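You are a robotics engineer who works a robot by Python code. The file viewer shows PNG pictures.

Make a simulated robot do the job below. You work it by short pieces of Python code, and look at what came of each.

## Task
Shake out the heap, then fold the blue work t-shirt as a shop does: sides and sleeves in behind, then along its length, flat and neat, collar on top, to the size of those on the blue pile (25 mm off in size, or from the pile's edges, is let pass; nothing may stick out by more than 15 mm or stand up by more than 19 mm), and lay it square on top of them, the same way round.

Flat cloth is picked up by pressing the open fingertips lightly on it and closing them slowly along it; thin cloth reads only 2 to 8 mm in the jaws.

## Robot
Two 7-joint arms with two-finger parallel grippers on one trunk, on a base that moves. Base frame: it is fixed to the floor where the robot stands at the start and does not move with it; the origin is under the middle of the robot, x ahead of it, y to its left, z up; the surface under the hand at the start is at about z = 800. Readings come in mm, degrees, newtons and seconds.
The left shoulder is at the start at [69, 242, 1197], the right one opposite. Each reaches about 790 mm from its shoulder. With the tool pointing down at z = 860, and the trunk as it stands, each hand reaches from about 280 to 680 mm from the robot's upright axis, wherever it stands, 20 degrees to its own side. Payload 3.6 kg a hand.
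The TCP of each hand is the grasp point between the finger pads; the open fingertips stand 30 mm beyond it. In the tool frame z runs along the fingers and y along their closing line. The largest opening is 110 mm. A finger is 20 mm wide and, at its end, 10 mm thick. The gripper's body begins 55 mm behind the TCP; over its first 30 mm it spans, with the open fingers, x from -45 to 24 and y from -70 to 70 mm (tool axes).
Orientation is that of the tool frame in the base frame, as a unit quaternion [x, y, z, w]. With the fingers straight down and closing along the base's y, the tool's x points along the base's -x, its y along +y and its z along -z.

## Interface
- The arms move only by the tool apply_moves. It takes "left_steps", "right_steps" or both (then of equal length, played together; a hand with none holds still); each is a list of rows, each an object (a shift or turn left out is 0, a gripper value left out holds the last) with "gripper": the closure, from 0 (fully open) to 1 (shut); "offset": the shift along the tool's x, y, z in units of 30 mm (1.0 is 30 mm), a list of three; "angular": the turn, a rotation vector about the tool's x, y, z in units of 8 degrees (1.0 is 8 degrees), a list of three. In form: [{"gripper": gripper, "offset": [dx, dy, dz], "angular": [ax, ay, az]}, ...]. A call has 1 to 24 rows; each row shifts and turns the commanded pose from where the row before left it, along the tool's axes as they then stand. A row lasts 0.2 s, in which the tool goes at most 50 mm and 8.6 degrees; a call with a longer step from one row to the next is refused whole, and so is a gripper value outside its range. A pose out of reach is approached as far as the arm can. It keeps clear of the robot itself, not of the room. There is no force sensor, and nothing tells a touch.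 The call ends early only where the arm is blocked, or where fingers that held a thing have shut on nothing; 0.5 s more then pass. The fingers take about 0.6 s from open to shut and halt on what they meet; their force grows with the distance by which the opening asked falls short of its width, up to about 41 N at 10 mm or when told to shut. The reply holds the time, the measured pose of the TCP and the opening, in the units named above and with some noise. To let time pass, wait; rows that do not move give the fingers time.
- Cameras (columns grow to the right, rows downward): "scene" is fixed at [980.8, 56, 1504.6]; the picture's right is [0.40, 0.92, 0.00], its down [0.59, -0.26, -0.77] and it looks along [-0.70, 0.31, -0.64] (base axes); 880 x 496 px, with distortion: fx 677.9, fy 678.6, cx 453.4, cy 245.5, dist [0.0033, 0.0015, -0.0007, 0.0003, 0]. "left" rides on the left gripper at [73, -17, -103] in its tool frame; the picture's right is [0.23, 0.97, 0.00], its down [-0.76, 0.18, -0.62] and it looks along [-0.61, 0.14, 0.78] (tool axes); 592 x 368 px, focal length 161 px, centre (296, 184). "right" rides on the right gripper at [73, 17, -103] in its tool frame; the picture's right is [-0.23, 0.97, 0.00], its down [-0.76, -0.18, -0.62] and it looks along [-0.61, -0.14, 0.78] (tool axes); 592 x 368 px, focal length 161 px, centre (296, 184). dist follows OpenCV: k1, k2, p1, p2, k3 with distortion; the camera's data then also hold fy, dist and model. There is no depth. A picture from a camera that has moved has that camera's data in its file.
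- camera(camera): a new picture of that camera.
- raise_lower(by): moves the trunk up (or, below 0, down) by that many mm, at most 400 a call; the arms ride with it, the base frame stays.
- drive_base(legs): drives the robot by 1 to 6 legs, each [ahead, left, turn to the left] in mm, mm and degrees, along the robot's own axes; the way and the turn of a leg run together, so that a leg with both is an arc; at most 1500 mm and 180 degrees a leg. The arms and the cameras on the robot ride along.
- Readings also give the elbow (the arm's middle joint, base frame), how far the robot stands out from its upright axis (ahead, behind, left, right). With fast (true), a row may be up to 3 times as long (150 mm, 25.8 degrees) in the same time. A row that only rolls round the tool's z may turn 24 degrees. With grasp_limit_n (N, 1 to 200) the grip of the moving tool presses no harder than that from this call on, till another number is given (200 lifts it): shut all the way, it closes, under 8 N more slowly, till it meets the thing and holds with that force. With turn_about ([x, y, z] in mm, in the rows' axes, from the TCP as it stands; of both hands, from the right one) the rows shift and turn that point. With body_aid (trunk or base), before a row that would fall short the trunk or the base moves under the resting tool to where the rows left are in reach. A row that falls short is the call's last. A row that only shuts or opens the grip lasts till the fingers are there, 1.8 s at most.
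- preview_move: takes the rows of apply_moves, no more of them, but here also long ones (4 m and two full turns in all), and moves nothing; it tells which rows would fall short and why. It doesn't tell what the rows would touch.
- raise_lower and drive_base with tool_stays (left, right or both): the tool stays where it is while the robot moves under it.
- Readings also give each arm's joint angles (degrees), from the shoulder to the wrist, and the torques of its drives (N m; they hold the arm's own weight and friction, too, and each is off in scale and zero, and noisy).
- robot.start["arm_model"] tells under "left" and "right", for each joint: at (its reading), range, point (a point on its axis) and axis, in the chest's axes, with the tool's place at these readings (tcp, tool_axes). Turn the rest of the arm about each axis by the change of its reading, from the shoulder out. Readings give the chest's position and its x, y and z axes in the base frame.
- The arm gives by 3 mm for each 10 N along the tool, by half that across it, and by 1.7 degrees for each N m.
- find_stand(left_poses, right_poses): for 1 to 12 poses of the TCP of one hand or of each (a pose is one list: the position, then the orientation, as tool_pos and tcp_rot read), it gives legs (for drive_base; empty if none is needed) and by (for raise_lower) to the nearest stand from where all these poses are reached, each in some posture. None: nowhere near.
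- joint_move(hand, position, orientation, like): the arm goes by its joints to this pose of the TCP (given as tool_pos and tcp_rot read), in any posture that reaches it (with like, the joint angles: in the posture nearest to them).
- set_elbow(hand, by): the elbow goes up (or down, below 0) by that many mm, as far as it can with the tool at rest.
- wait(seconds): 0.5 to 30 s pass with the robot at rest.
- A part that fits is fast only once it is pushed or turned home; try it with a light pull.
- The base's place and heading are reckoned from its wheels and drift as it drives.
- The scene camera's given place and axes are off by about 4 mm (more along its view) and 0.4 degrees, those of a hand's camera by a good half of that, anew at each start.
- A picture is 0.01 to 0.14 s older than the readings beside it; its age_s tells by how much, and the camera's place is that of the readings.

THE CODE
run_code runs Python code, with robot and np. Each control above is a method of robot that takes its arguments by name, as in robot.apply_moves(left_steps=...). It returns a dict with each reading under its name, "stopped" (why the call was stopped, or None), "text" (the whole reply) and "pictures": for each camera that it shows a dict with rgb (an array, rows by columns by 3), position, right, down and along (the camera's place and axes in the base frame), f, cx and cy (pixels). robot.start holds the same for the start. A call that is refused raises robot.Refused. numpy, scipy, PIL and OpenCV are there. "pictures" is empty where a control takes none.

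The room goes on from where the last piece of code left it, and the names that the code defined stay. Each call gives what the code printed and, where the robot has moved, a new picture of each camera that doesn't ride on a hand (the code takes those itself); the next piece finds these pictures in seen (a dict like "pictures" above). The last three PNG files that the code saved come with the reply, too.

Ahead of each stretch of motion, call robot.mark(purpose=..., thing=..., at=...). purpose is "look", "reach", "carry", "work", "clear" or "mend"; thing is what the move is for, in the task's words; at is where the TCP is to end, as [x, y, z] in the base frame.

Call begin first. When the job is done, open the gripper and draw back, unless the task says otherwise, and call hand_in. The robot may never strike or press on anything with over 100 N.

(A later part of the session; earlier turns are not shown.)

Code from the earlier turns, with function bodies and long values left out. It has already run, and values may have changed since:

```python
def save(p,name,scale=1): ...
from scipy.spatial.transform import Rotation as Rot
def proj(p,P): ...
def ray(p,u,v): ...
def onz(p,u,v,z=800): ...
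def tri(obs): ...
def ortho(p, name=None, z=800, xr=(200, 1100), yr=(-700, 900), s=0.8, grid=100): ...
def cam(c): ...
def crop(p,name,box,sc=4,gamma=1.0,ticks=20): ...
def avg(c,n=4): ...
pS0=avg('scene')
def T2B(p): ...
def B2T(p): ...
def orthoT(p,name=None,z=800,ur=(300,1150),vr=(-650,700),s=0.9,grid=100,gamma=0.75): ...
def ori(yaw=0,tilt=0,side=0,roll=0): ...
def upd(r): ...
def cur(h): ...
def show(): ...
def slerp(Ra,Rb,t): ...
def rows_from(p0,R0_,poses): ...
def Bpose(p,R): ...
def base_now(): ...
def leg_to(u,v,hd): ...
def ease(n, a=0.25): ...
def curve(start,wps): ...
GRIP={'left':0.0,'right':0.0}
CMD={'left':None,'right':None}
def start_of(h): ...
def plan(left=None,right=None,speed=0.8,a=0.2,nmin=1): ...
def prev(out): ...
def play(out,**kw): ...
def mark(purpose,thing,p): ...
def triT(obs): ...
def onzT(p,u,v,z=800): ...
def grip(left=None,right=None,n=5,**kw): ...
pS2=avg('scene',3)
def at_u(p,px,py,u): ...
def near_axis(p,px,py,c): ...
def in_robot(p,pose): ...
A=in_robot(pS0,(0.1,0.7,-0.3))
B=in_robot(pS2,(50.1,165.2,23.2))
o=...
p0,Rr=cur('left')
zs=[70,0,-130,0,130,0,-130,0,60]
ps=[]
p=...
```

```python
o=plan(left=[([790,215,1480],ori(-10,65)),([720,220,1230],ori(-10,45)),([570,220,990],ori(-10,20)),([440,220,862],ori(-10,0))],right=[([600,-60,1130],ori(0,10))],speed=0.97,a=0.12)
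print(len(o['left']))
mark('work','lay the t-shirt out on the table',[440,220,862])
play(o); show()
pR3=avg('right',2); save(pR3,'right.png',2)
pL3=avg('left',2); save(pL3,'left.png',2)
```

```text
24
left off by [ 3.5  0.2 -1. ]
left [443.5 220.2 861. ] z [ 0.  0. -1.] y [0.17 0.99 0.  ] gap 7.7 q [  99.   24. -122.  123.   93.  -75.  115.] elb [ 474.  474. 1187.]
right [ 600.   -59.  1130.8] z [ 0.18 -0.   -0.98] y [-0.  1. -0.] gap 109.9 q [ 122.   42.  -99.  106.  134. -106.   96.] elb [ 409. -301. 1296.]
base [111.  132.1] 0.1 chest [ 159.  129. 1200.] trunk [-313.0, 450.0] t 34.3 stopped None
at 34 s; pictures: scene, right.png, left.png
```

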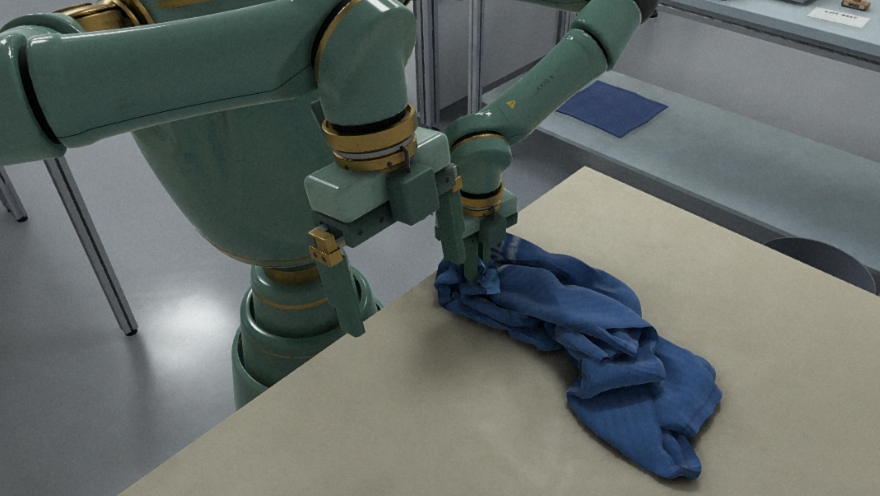

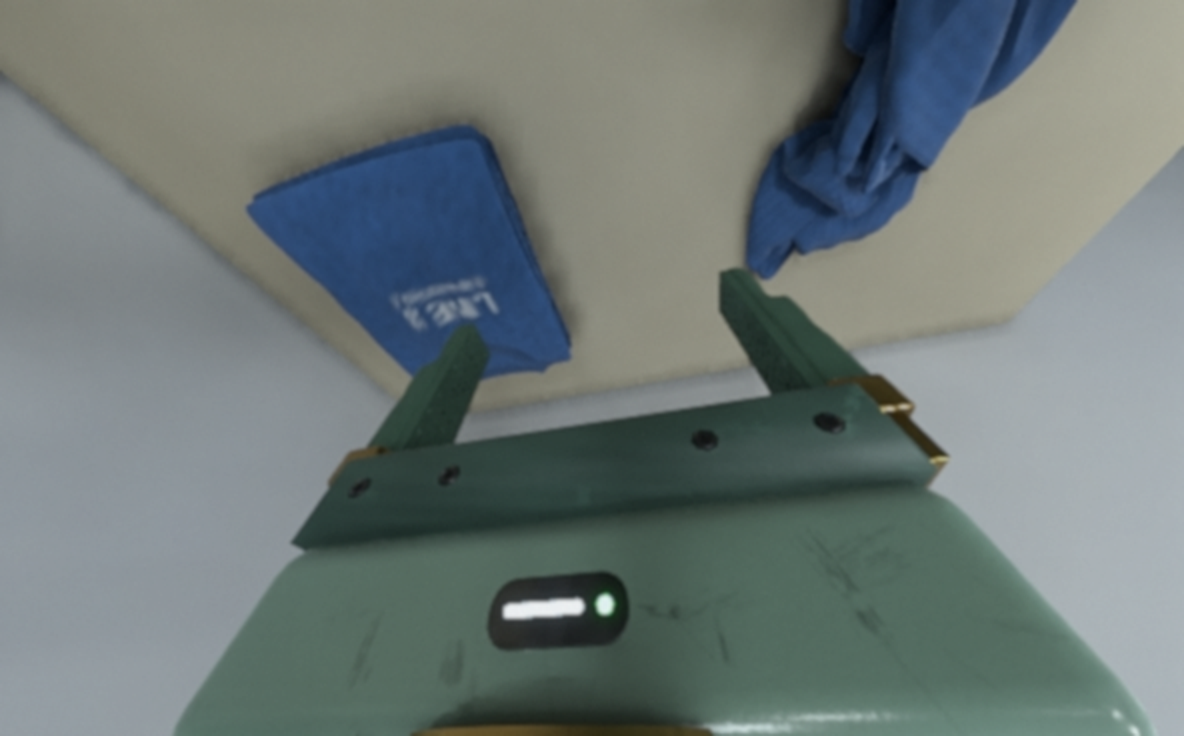

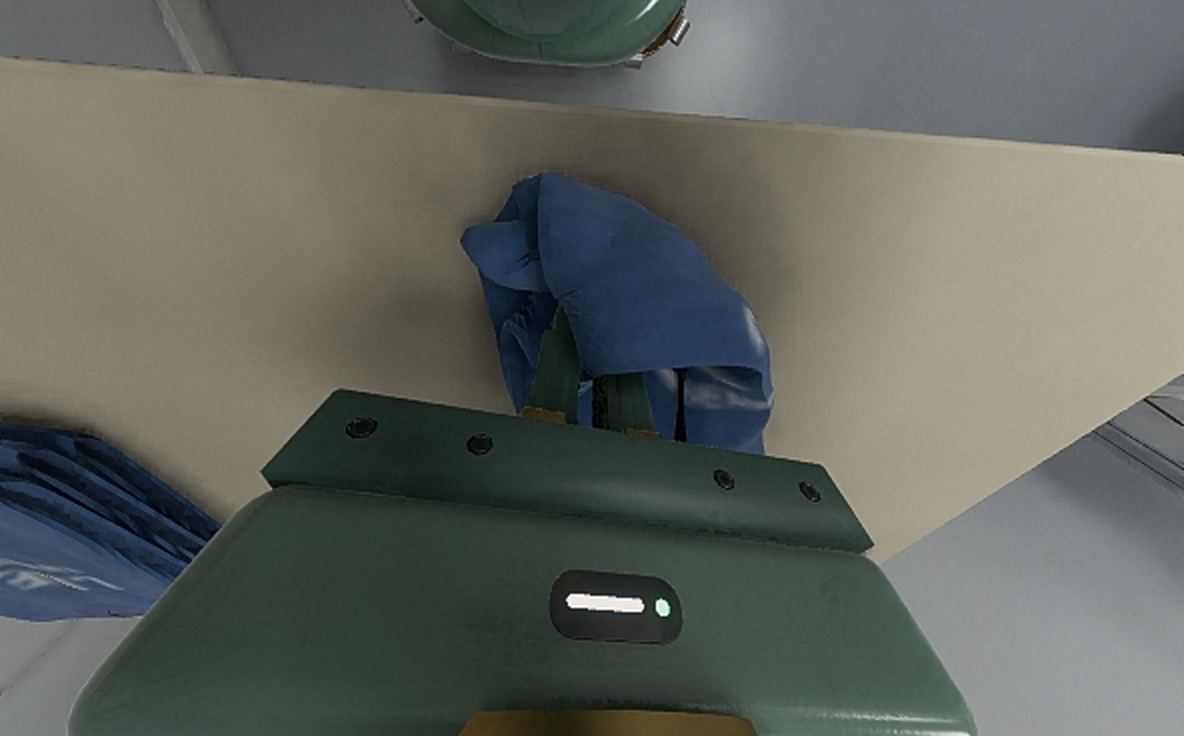

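```python
pS3=avg('scene',4);pR3=avg('right',4)
crop(pS3,'a.png',(425,220,735,490),4,0.55)
crop(pR3,'b.png',(350,0,560,150),5,0.6)
```

```text
at 34 s; pictures: a.png, b.png
```

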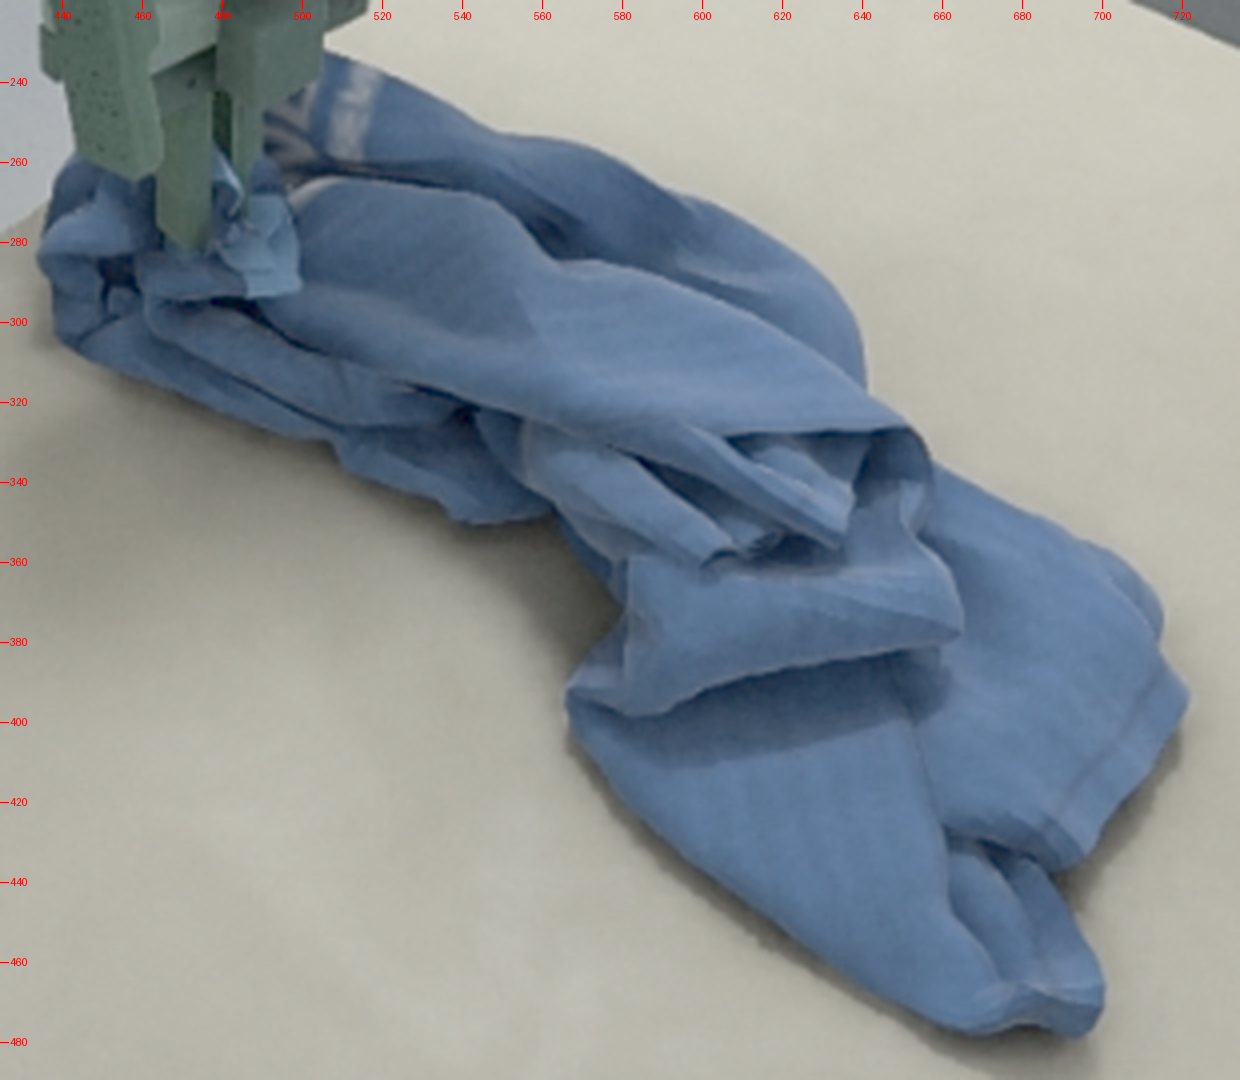

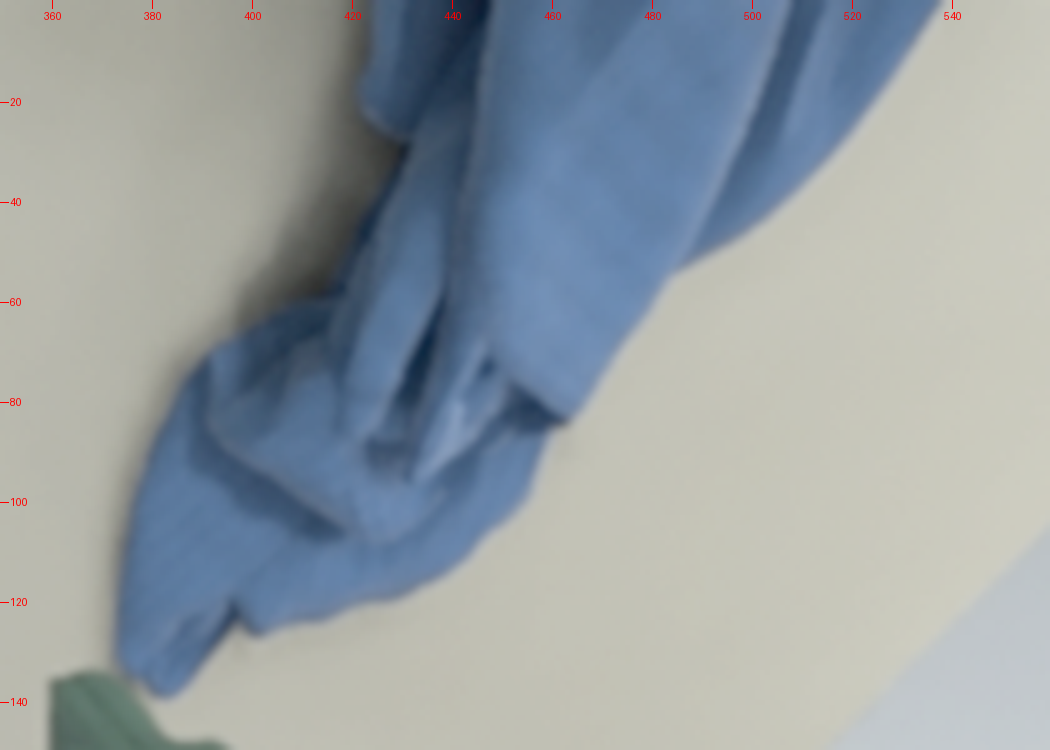

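```python
p0,Rr=cur('left')
mark('reach','a sleeve end of the t-shirt',[660,260,1000])
pre=[(p0+[0,0,1],Rr,0.75),(p0+[0,0,3],Rr,0.55),(p0+[0,0,12],Rr,0.5)]
CMD['left']=pre[-1];GRIP['left']=0.5
o=plan(left=[([460,225,950],ori(-8,0),0.4),([660,260,1000],ori(0,0),0.2)],speed=0.8)
CMD['left']=None;GRIP['left']=1.0
o['left']=pre+o['left']
play(o); show()
pL4=avg('left',3); save(pL4,'left.png',2)
crop(pL4,'a.png',(140,0,400,200),4.5,0.6)
```

```text
left [660.6 260.5 999.8] z [-0.  0. -1.] y [0. 1. 0.] gap 86.4 q [ 110.   23. -111.   81.  131.  -91.   80.] elb [ 471.  470. 1252.]
right [ 599.4  -58.6 1130.4] z [ 0.18 -0.   -0.98] y [-0.  1. -0.] gap 109.9 q [ 122.   42.  -99.  106.  134. -106.   96.] elb [ 409. -301. 1296.]
base [111.  132.1] 0.1 chest [ 159.  130. 1200.] trunk [-313.0, 450.0] t 37.1 stopped None
at 37 s; pictures: scene, left.png, a.png
```

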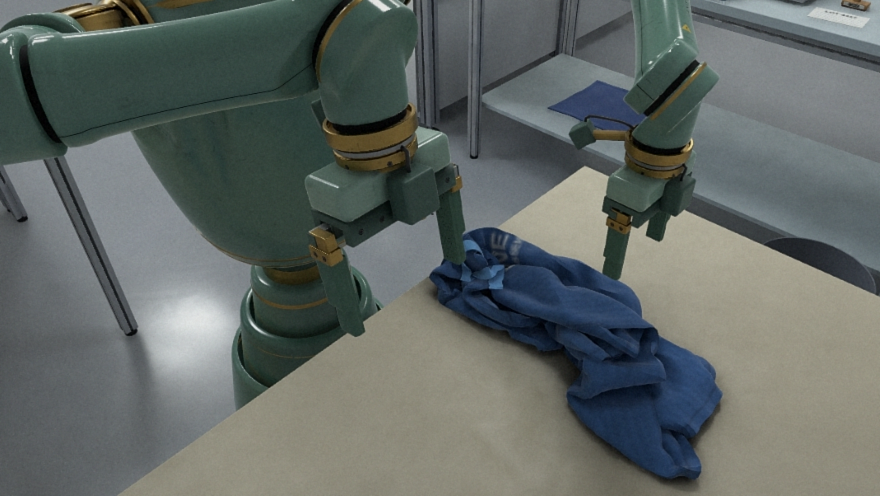

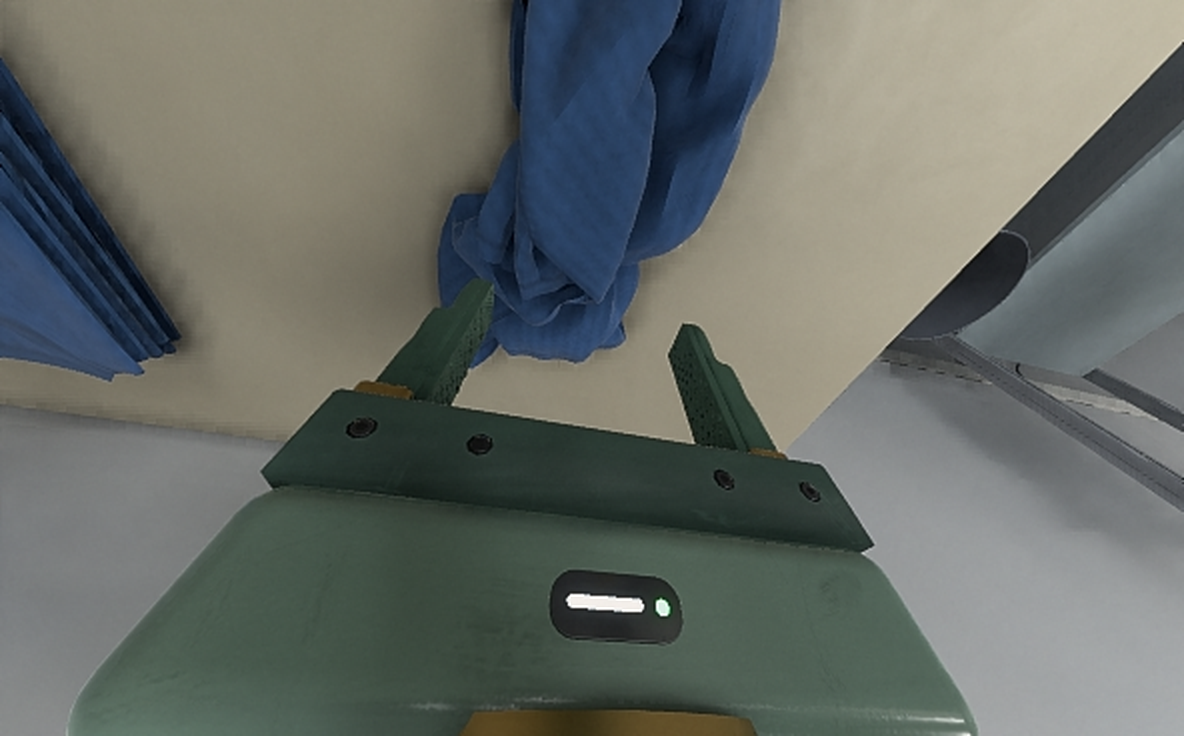

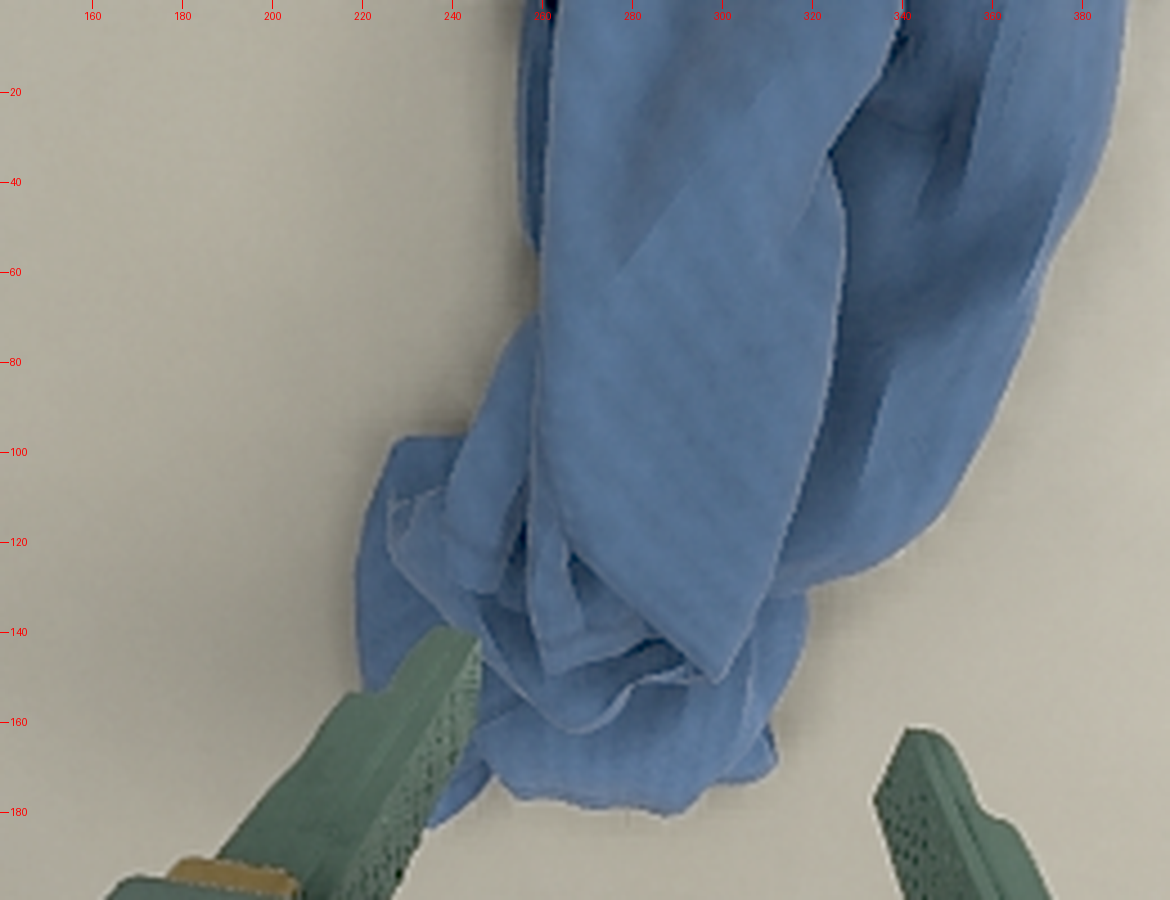

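```python
pS4=avg('scene',6);pR4=avg('right',4)
print('A tip',triT([(pS4,653,328),(pL4,299,150),(pR4,463,84)]))
print('A 2nd',triT([(pS4,635,356),(pL4,262,149),(pR4,432,95)]))
print('A fork',triT([(pS4,598,326),(pL4,265,117),(pR4,447,68)]))
print('B lobe',triT([(pS4,604,361),(pL4,247,130),(pR4,421,87)]))
print('lobe2',triT([(pS4,543,350),(pL4,257,55),(pR4,425,24)]))
print('ridge',triT([(pS4,664,377),(pL4,268,162),(pR4,423,107)]))
crop(pS4,'a.png',(490,270,690,410),6,0.5)
crop(pS4,'b.png',(420,215,560,335),7,0.5)
```

```text
A tip (array([700.5, 276.6, 863.5]), array([2.4, 2.5, 3.6]))
A 2nd (array([708.8, 218.8, 866.7]), array([2.3, 3.9, 5.4]))
A fork (array([654.9, 218.2, 880. ]), array([0.9, 3. , 3.6]))
B lobe (array([685.5, 191.8, 862.6]), array([1.3, 2.7, 3.1]))
lobe2 (array([595.9, 191.8, 814.4]), array([2.1, 2.8, 4.5]))
ridge (array([745.8, 229.1, 844.1]), array([4.5, 2.8, 5.4]))
at 37 s; pictures: a.png, b.png
```

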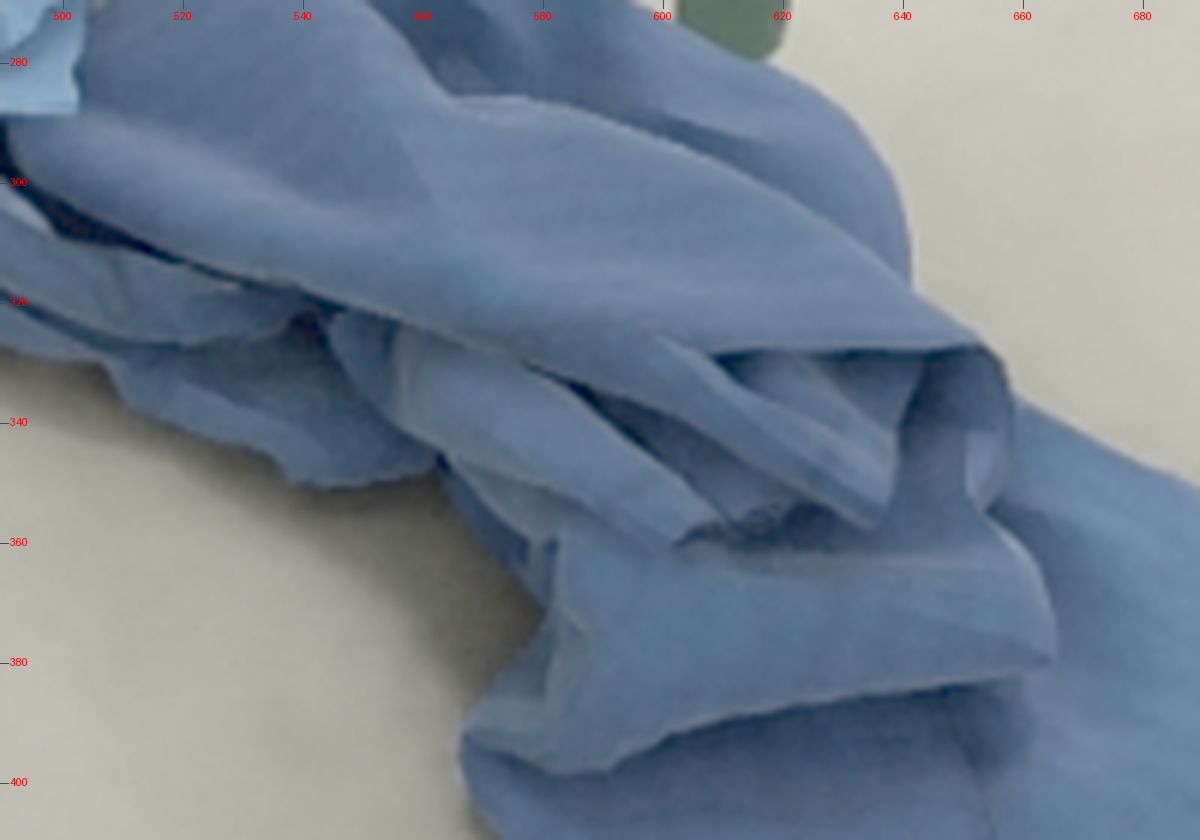

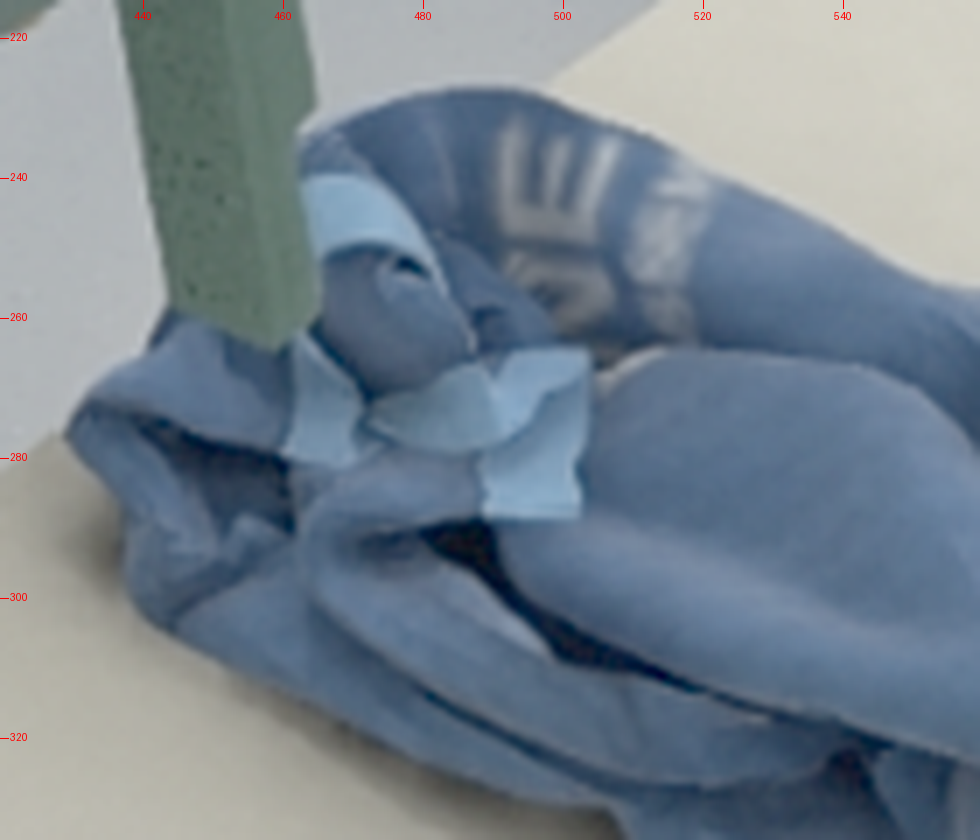

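```python
def closing(h_list,t=1.0,n=4):
    # slow closing in plain 0.2 s rows
    out={}
    for h in h_list:
        p,R,g0=start_of(h)
        out[h]=[(p+R[:,0]*(0.05 if i%2==0 else 0),R,g) for i,g in enumerate(np.linspace(g0,t,n+1)[1:])]
    return out
def chain(*parts):
    """parts: callables giving plans; each starts where the last ended"""
    sv=dict(GRIP); out={}
    try:
        for f in parts:
            o=f(); n=len(next(iter(o.values())))
            m=len(next(iter(out.values()))) if out else 0
            for h in set(o)|set(out):
                if h not in out:
                    c=cur(h); out[h]=[(c[0],c[1],sv[h])]*m
                out[h]=out[h]+(list(o[h]) if h in o else [out[h][-1]]*n)
            for h in out: CMD[h]=out[h][-1]; GRIP[h]=out[h][-1][2]
    finally:
        CMD['left']=CMD['right']=None; GRIP.update(sv)
    return out
g=np.array([676,249,879.]);Rg=ori(0,0)
o=chain(lambda:plan(left=[(g+[0,0,50],Rg,0.22),(g,Rg,0.22)],speed=0.55),lambda:closing(['left'],n=5))
print(len(o['left']),prev(o))
mark('reach','the upper sleeve end of the t-shirt',g)
play(o); show()
p=avg('left',2); save(p,'left.png',2)
```

```text
10 every row is in reach
left [675.7 248.  879.2] z [ 0.  0. -1.] y [-0.  1.  0.] gap 8.8 q [  95.   17. -112.   69.  119.  -81.   74.] elb [ 483.  438. 1173.]
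right [ 599.5  -58.7 1130.3] z [ 0.18 -0.   -0.98] y [-0.  1. -0.] gap 109.9 q [ 122.   42.  -99.  106.  134. -106.   96.] elb [ 409. -301. 1296.]
base [111.  132.1] 0.1 chest [ 159.  129. 1200.] trunk [-313.0, 450.0] t 50.3 stopped None
at 50 s; pictures: scene, left.png
```

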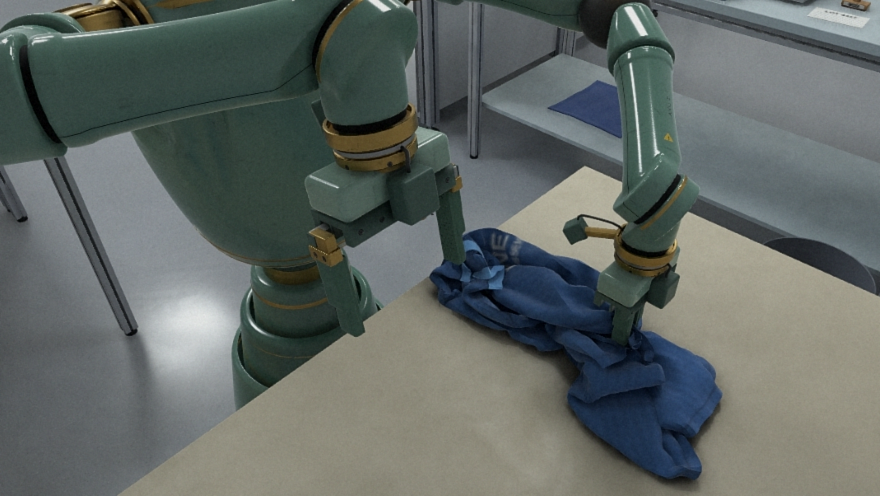

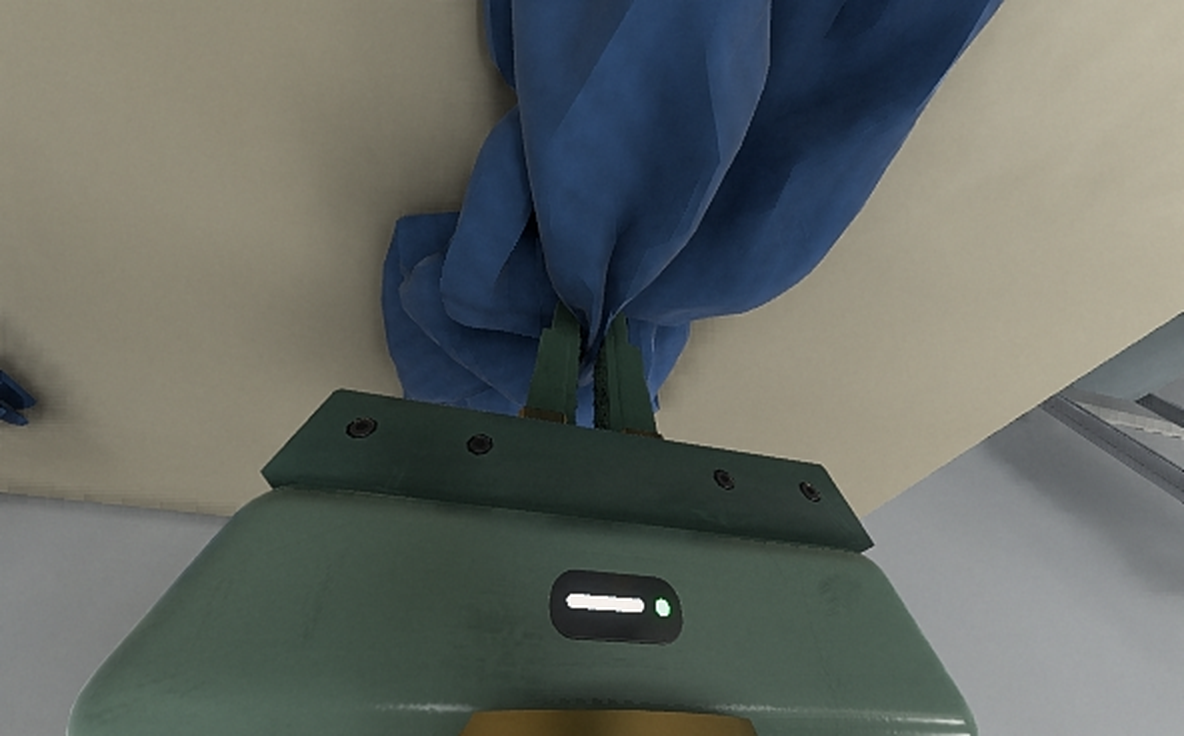

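```python
o=plan(left=[([665,270,980],ori(10,0)),([600,420,1040],ori(35,0)),([540,540,1010],ori(55,0))],speed=0.7)
print(len(o['left']),prev(o))
mark('work','draw the sleeve of the t-shirt out to the left',[540,540,1010])
play(o); show()
pS5=avg('scene',4);pR5=avg('right',3);pL5=avg('left',2)
crop(pS5,'a.png',(400,150,780,490),3,0.55)
save(pL5,'left.png',2);save(pR5,'right.png',2)
```

```text
13 every row is in reach
left [ 539.3  541.  1009. ] z [ 0.  0. -1.] y [-0.82  0.57  0.  ] gap 8.4 q [ 126.   74. -123.  108.  126.  -99.  117.] elb [ 280.  665. 1235.]
right [ 599.5  -58.7 1130.2] z [ 0.18 -0.   -0.98] y [-0.  1. -0.] gap 109.9 q [ 122.   42.  -99.  106.  134. -106.   96.] elb [ 408. -302. 1296.]
base [111.  132.1] 0.1 chest [ 159.  130. 1200.] trunk [-313.0, 450.0] t 53.3 stopped None
at 56 s; pictures: scene, a.png, left.png, right.png
```

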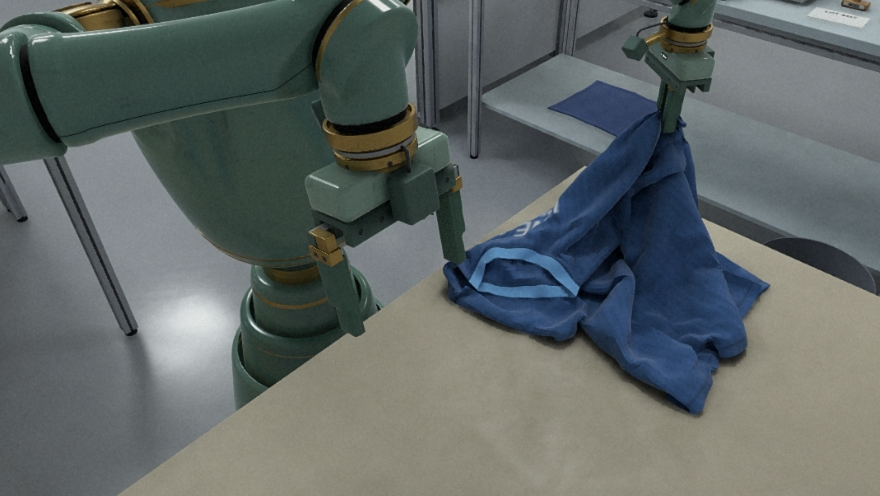

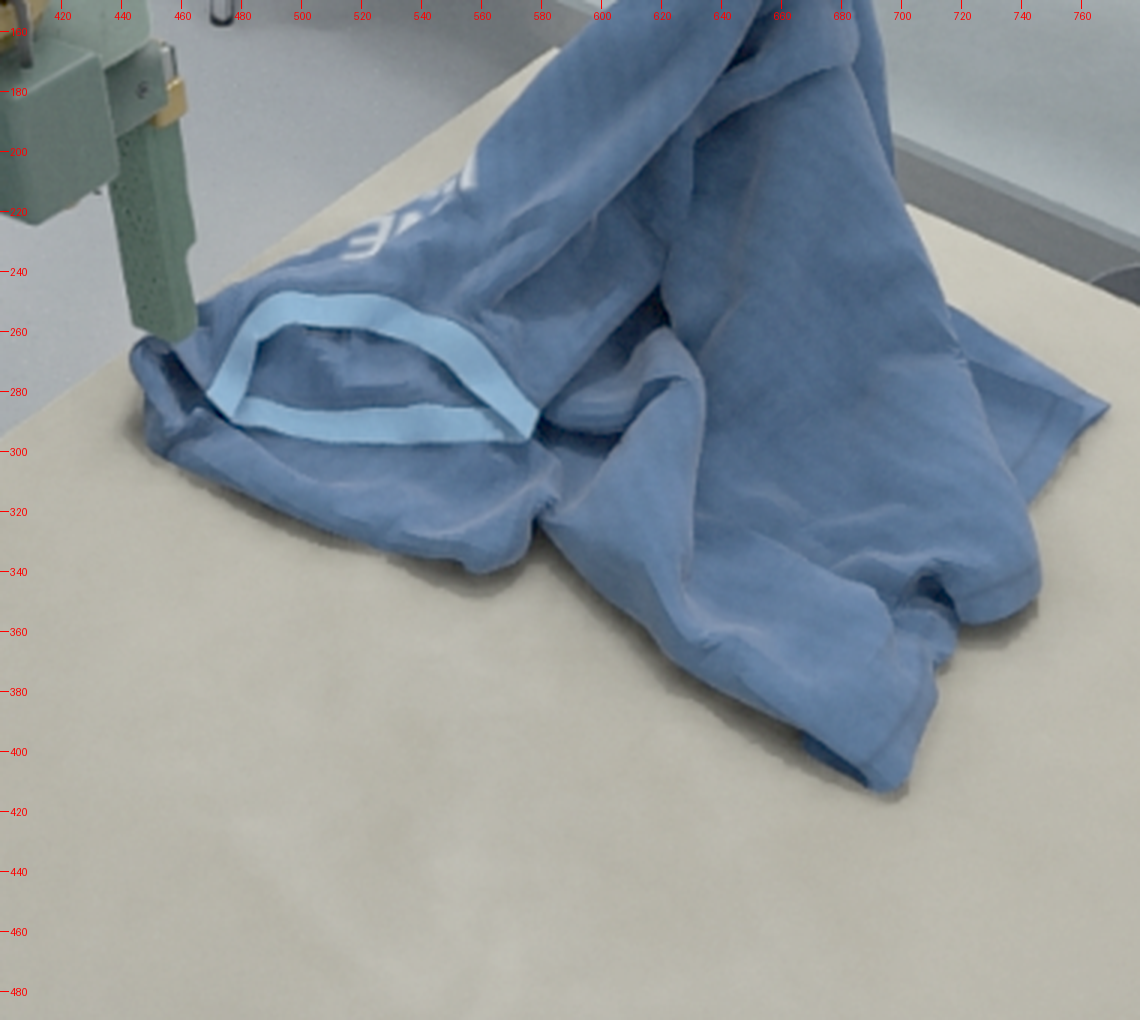

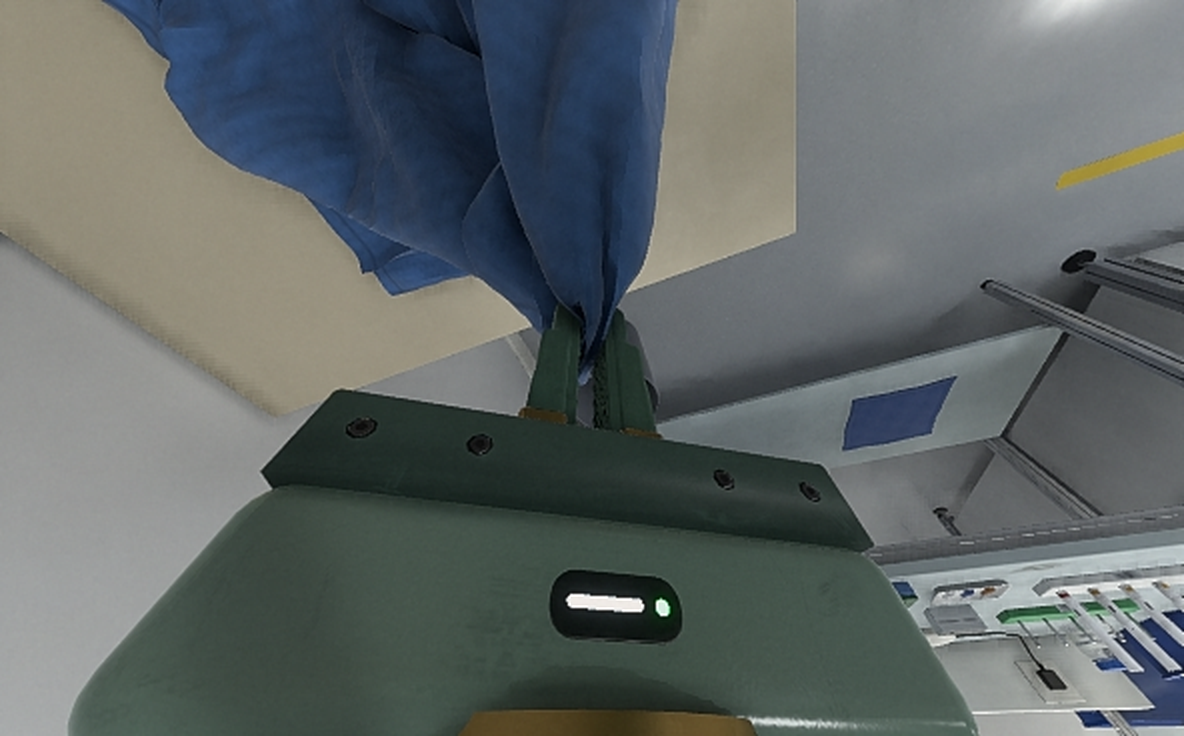

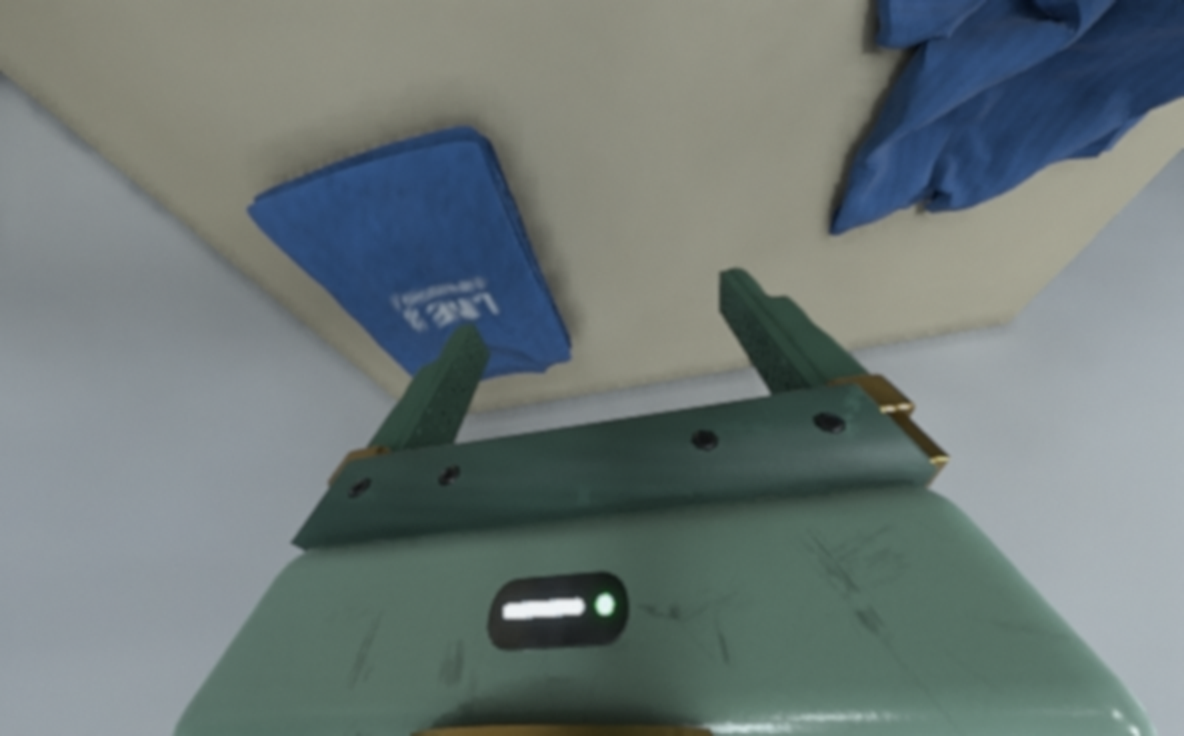

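```python
pS5=avg('scene',8)
crop(pS5,'a.png',(435,235,635,365),6,0.45)
crop(pS5,'b.png',(560,90,720,300),5,0.45)
print(triT([(pS5,558,341),(pR5,439,22)]),triT([(pS5,694,414),(pR5,416,116)]))
orthoT(pS5,'c.png',z=820,ur=(350,950),vr=(100,650),s=1.7,grid=50,gamma=0.5)
```

```text
(array([597.8, 226.3, 803.1]), array([0.4, 0.4])) (array([791.8, 249.2, 795.9]), array([0.1, 0.1]))
at 60 s; pictures: a.png, b.png, c.png
```

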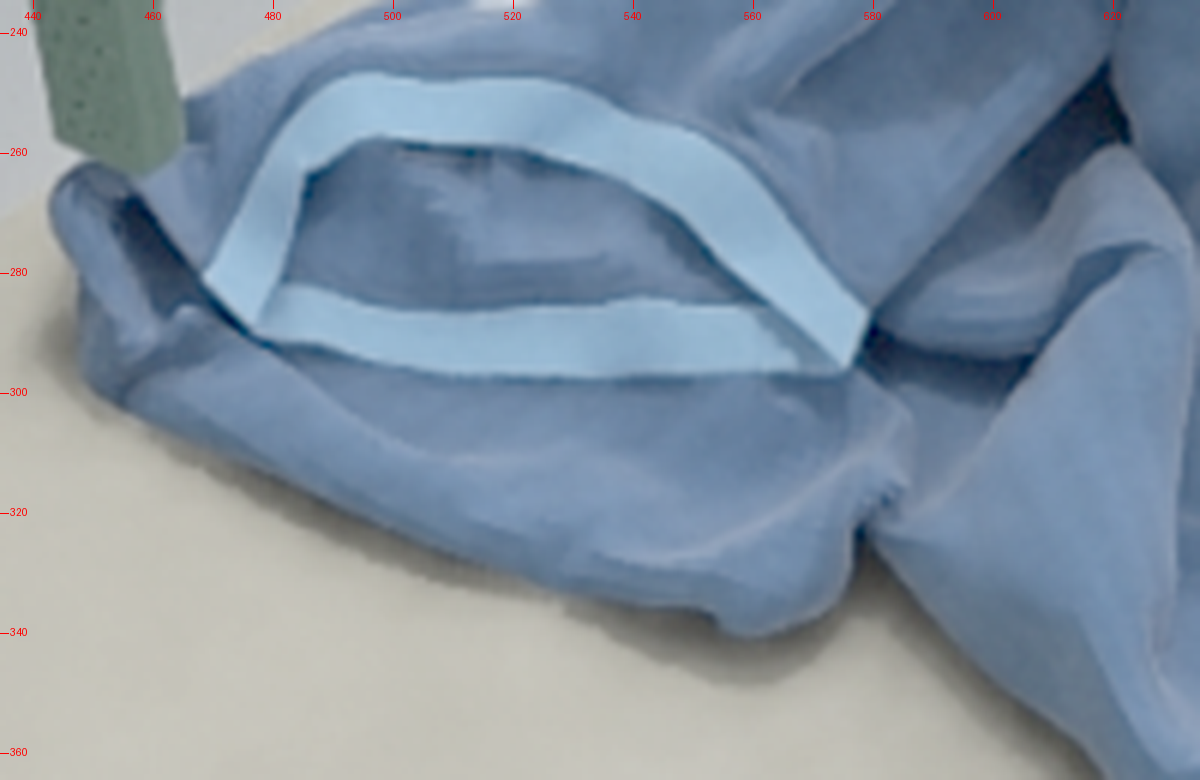

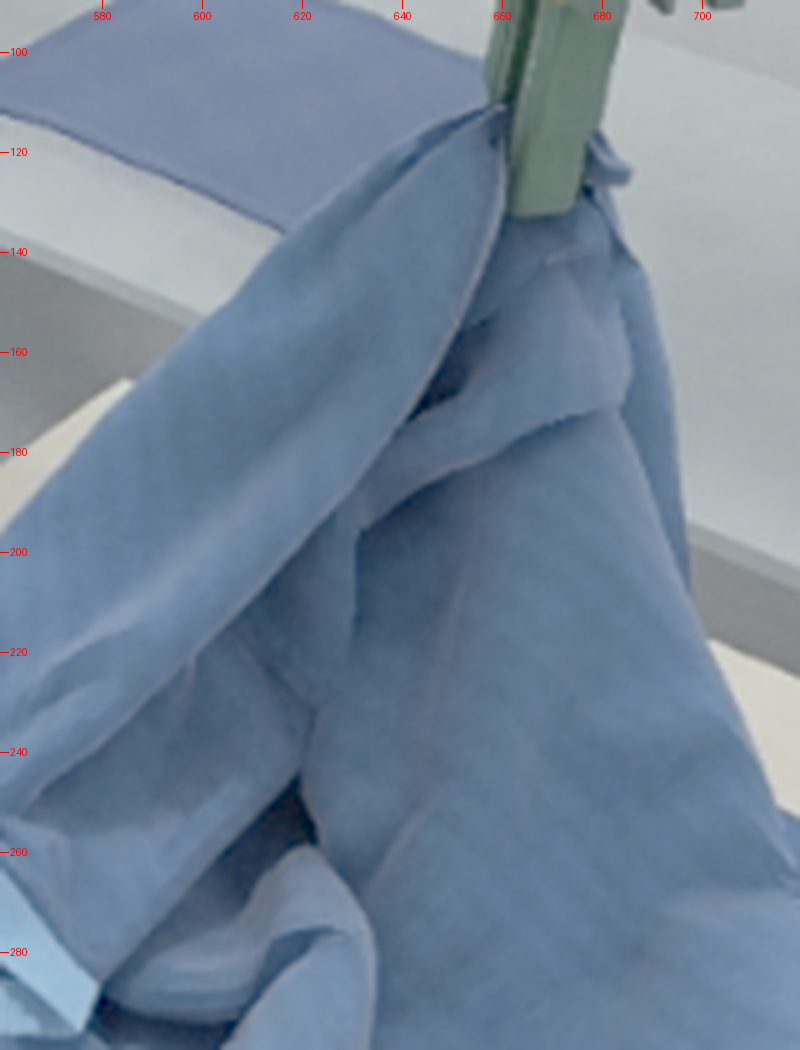

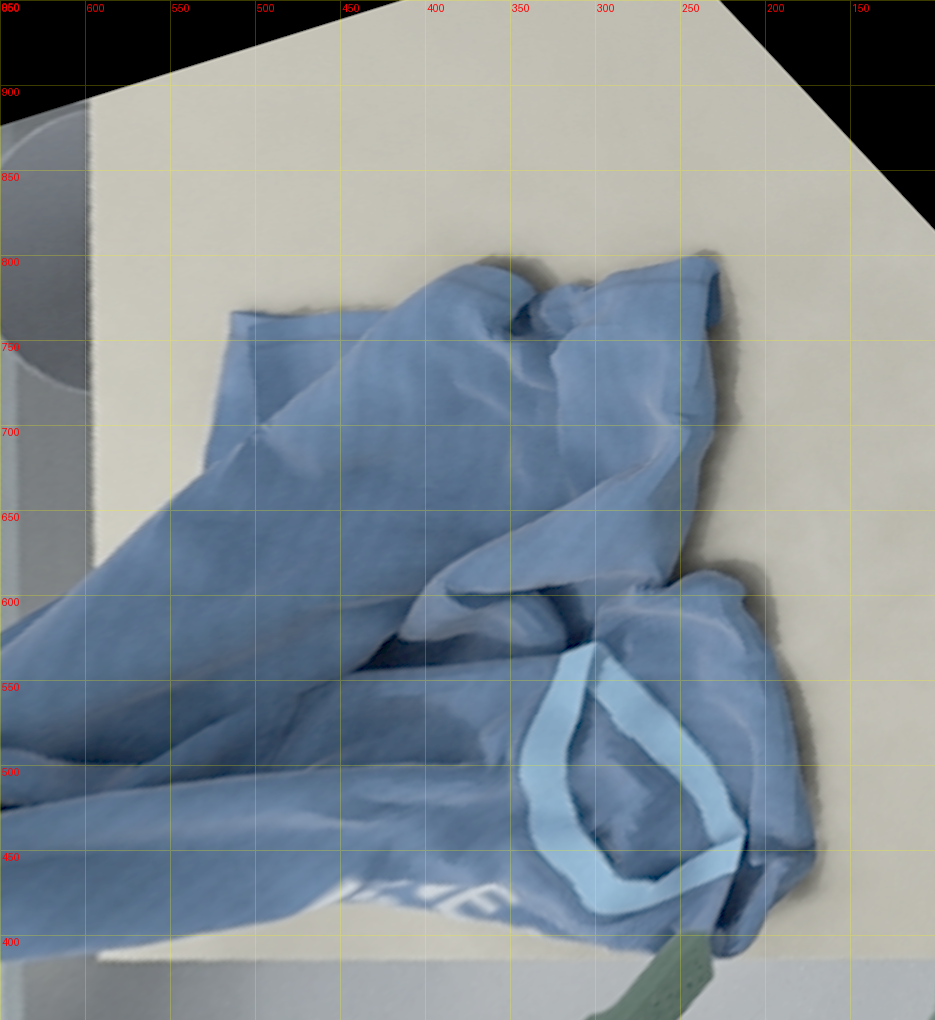

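```python
o=plan(right=[([585,205,935],ori(0,0),0.3)],speed=0.8)
print(len(o['right']),prev(o))
mark('reach','the second sleeve end of the t-shirt',[585,205,935])
play(o); show()
pR6=avg('right',4)
save(pR6,'right.png',2)
orthoT(pR6,'c.png',z=820,ur=(450,800),vr=(100,450),s=2.8,grid=50,gamma=0.5)
```

```text
9 every row is in reach
left [ 539.7  540.9 1009.2] z [ 0.  0. -1.] y [-0.82  0.57  0.  ] gap 8.4 q [ 126.   74. -123.  108.  126.  -99.  117.] elb [ 280.  665. 1236.]
right [584.8 204.3 936.5] z [-0.    0.01 -1.  ] y [0.   1.   0.01] gap 78.0 q [  98.   -4. -104.   73.  121.  -91.  103.] elb [ 487.  -63. 1191.]
base [111.  132.1] 0.1 chest [ 159.  130. 1200.] trunk [-313.0, 450.0] t 62.9 stopped None
at 63 s; pictures: scene, right.png, c.png
```

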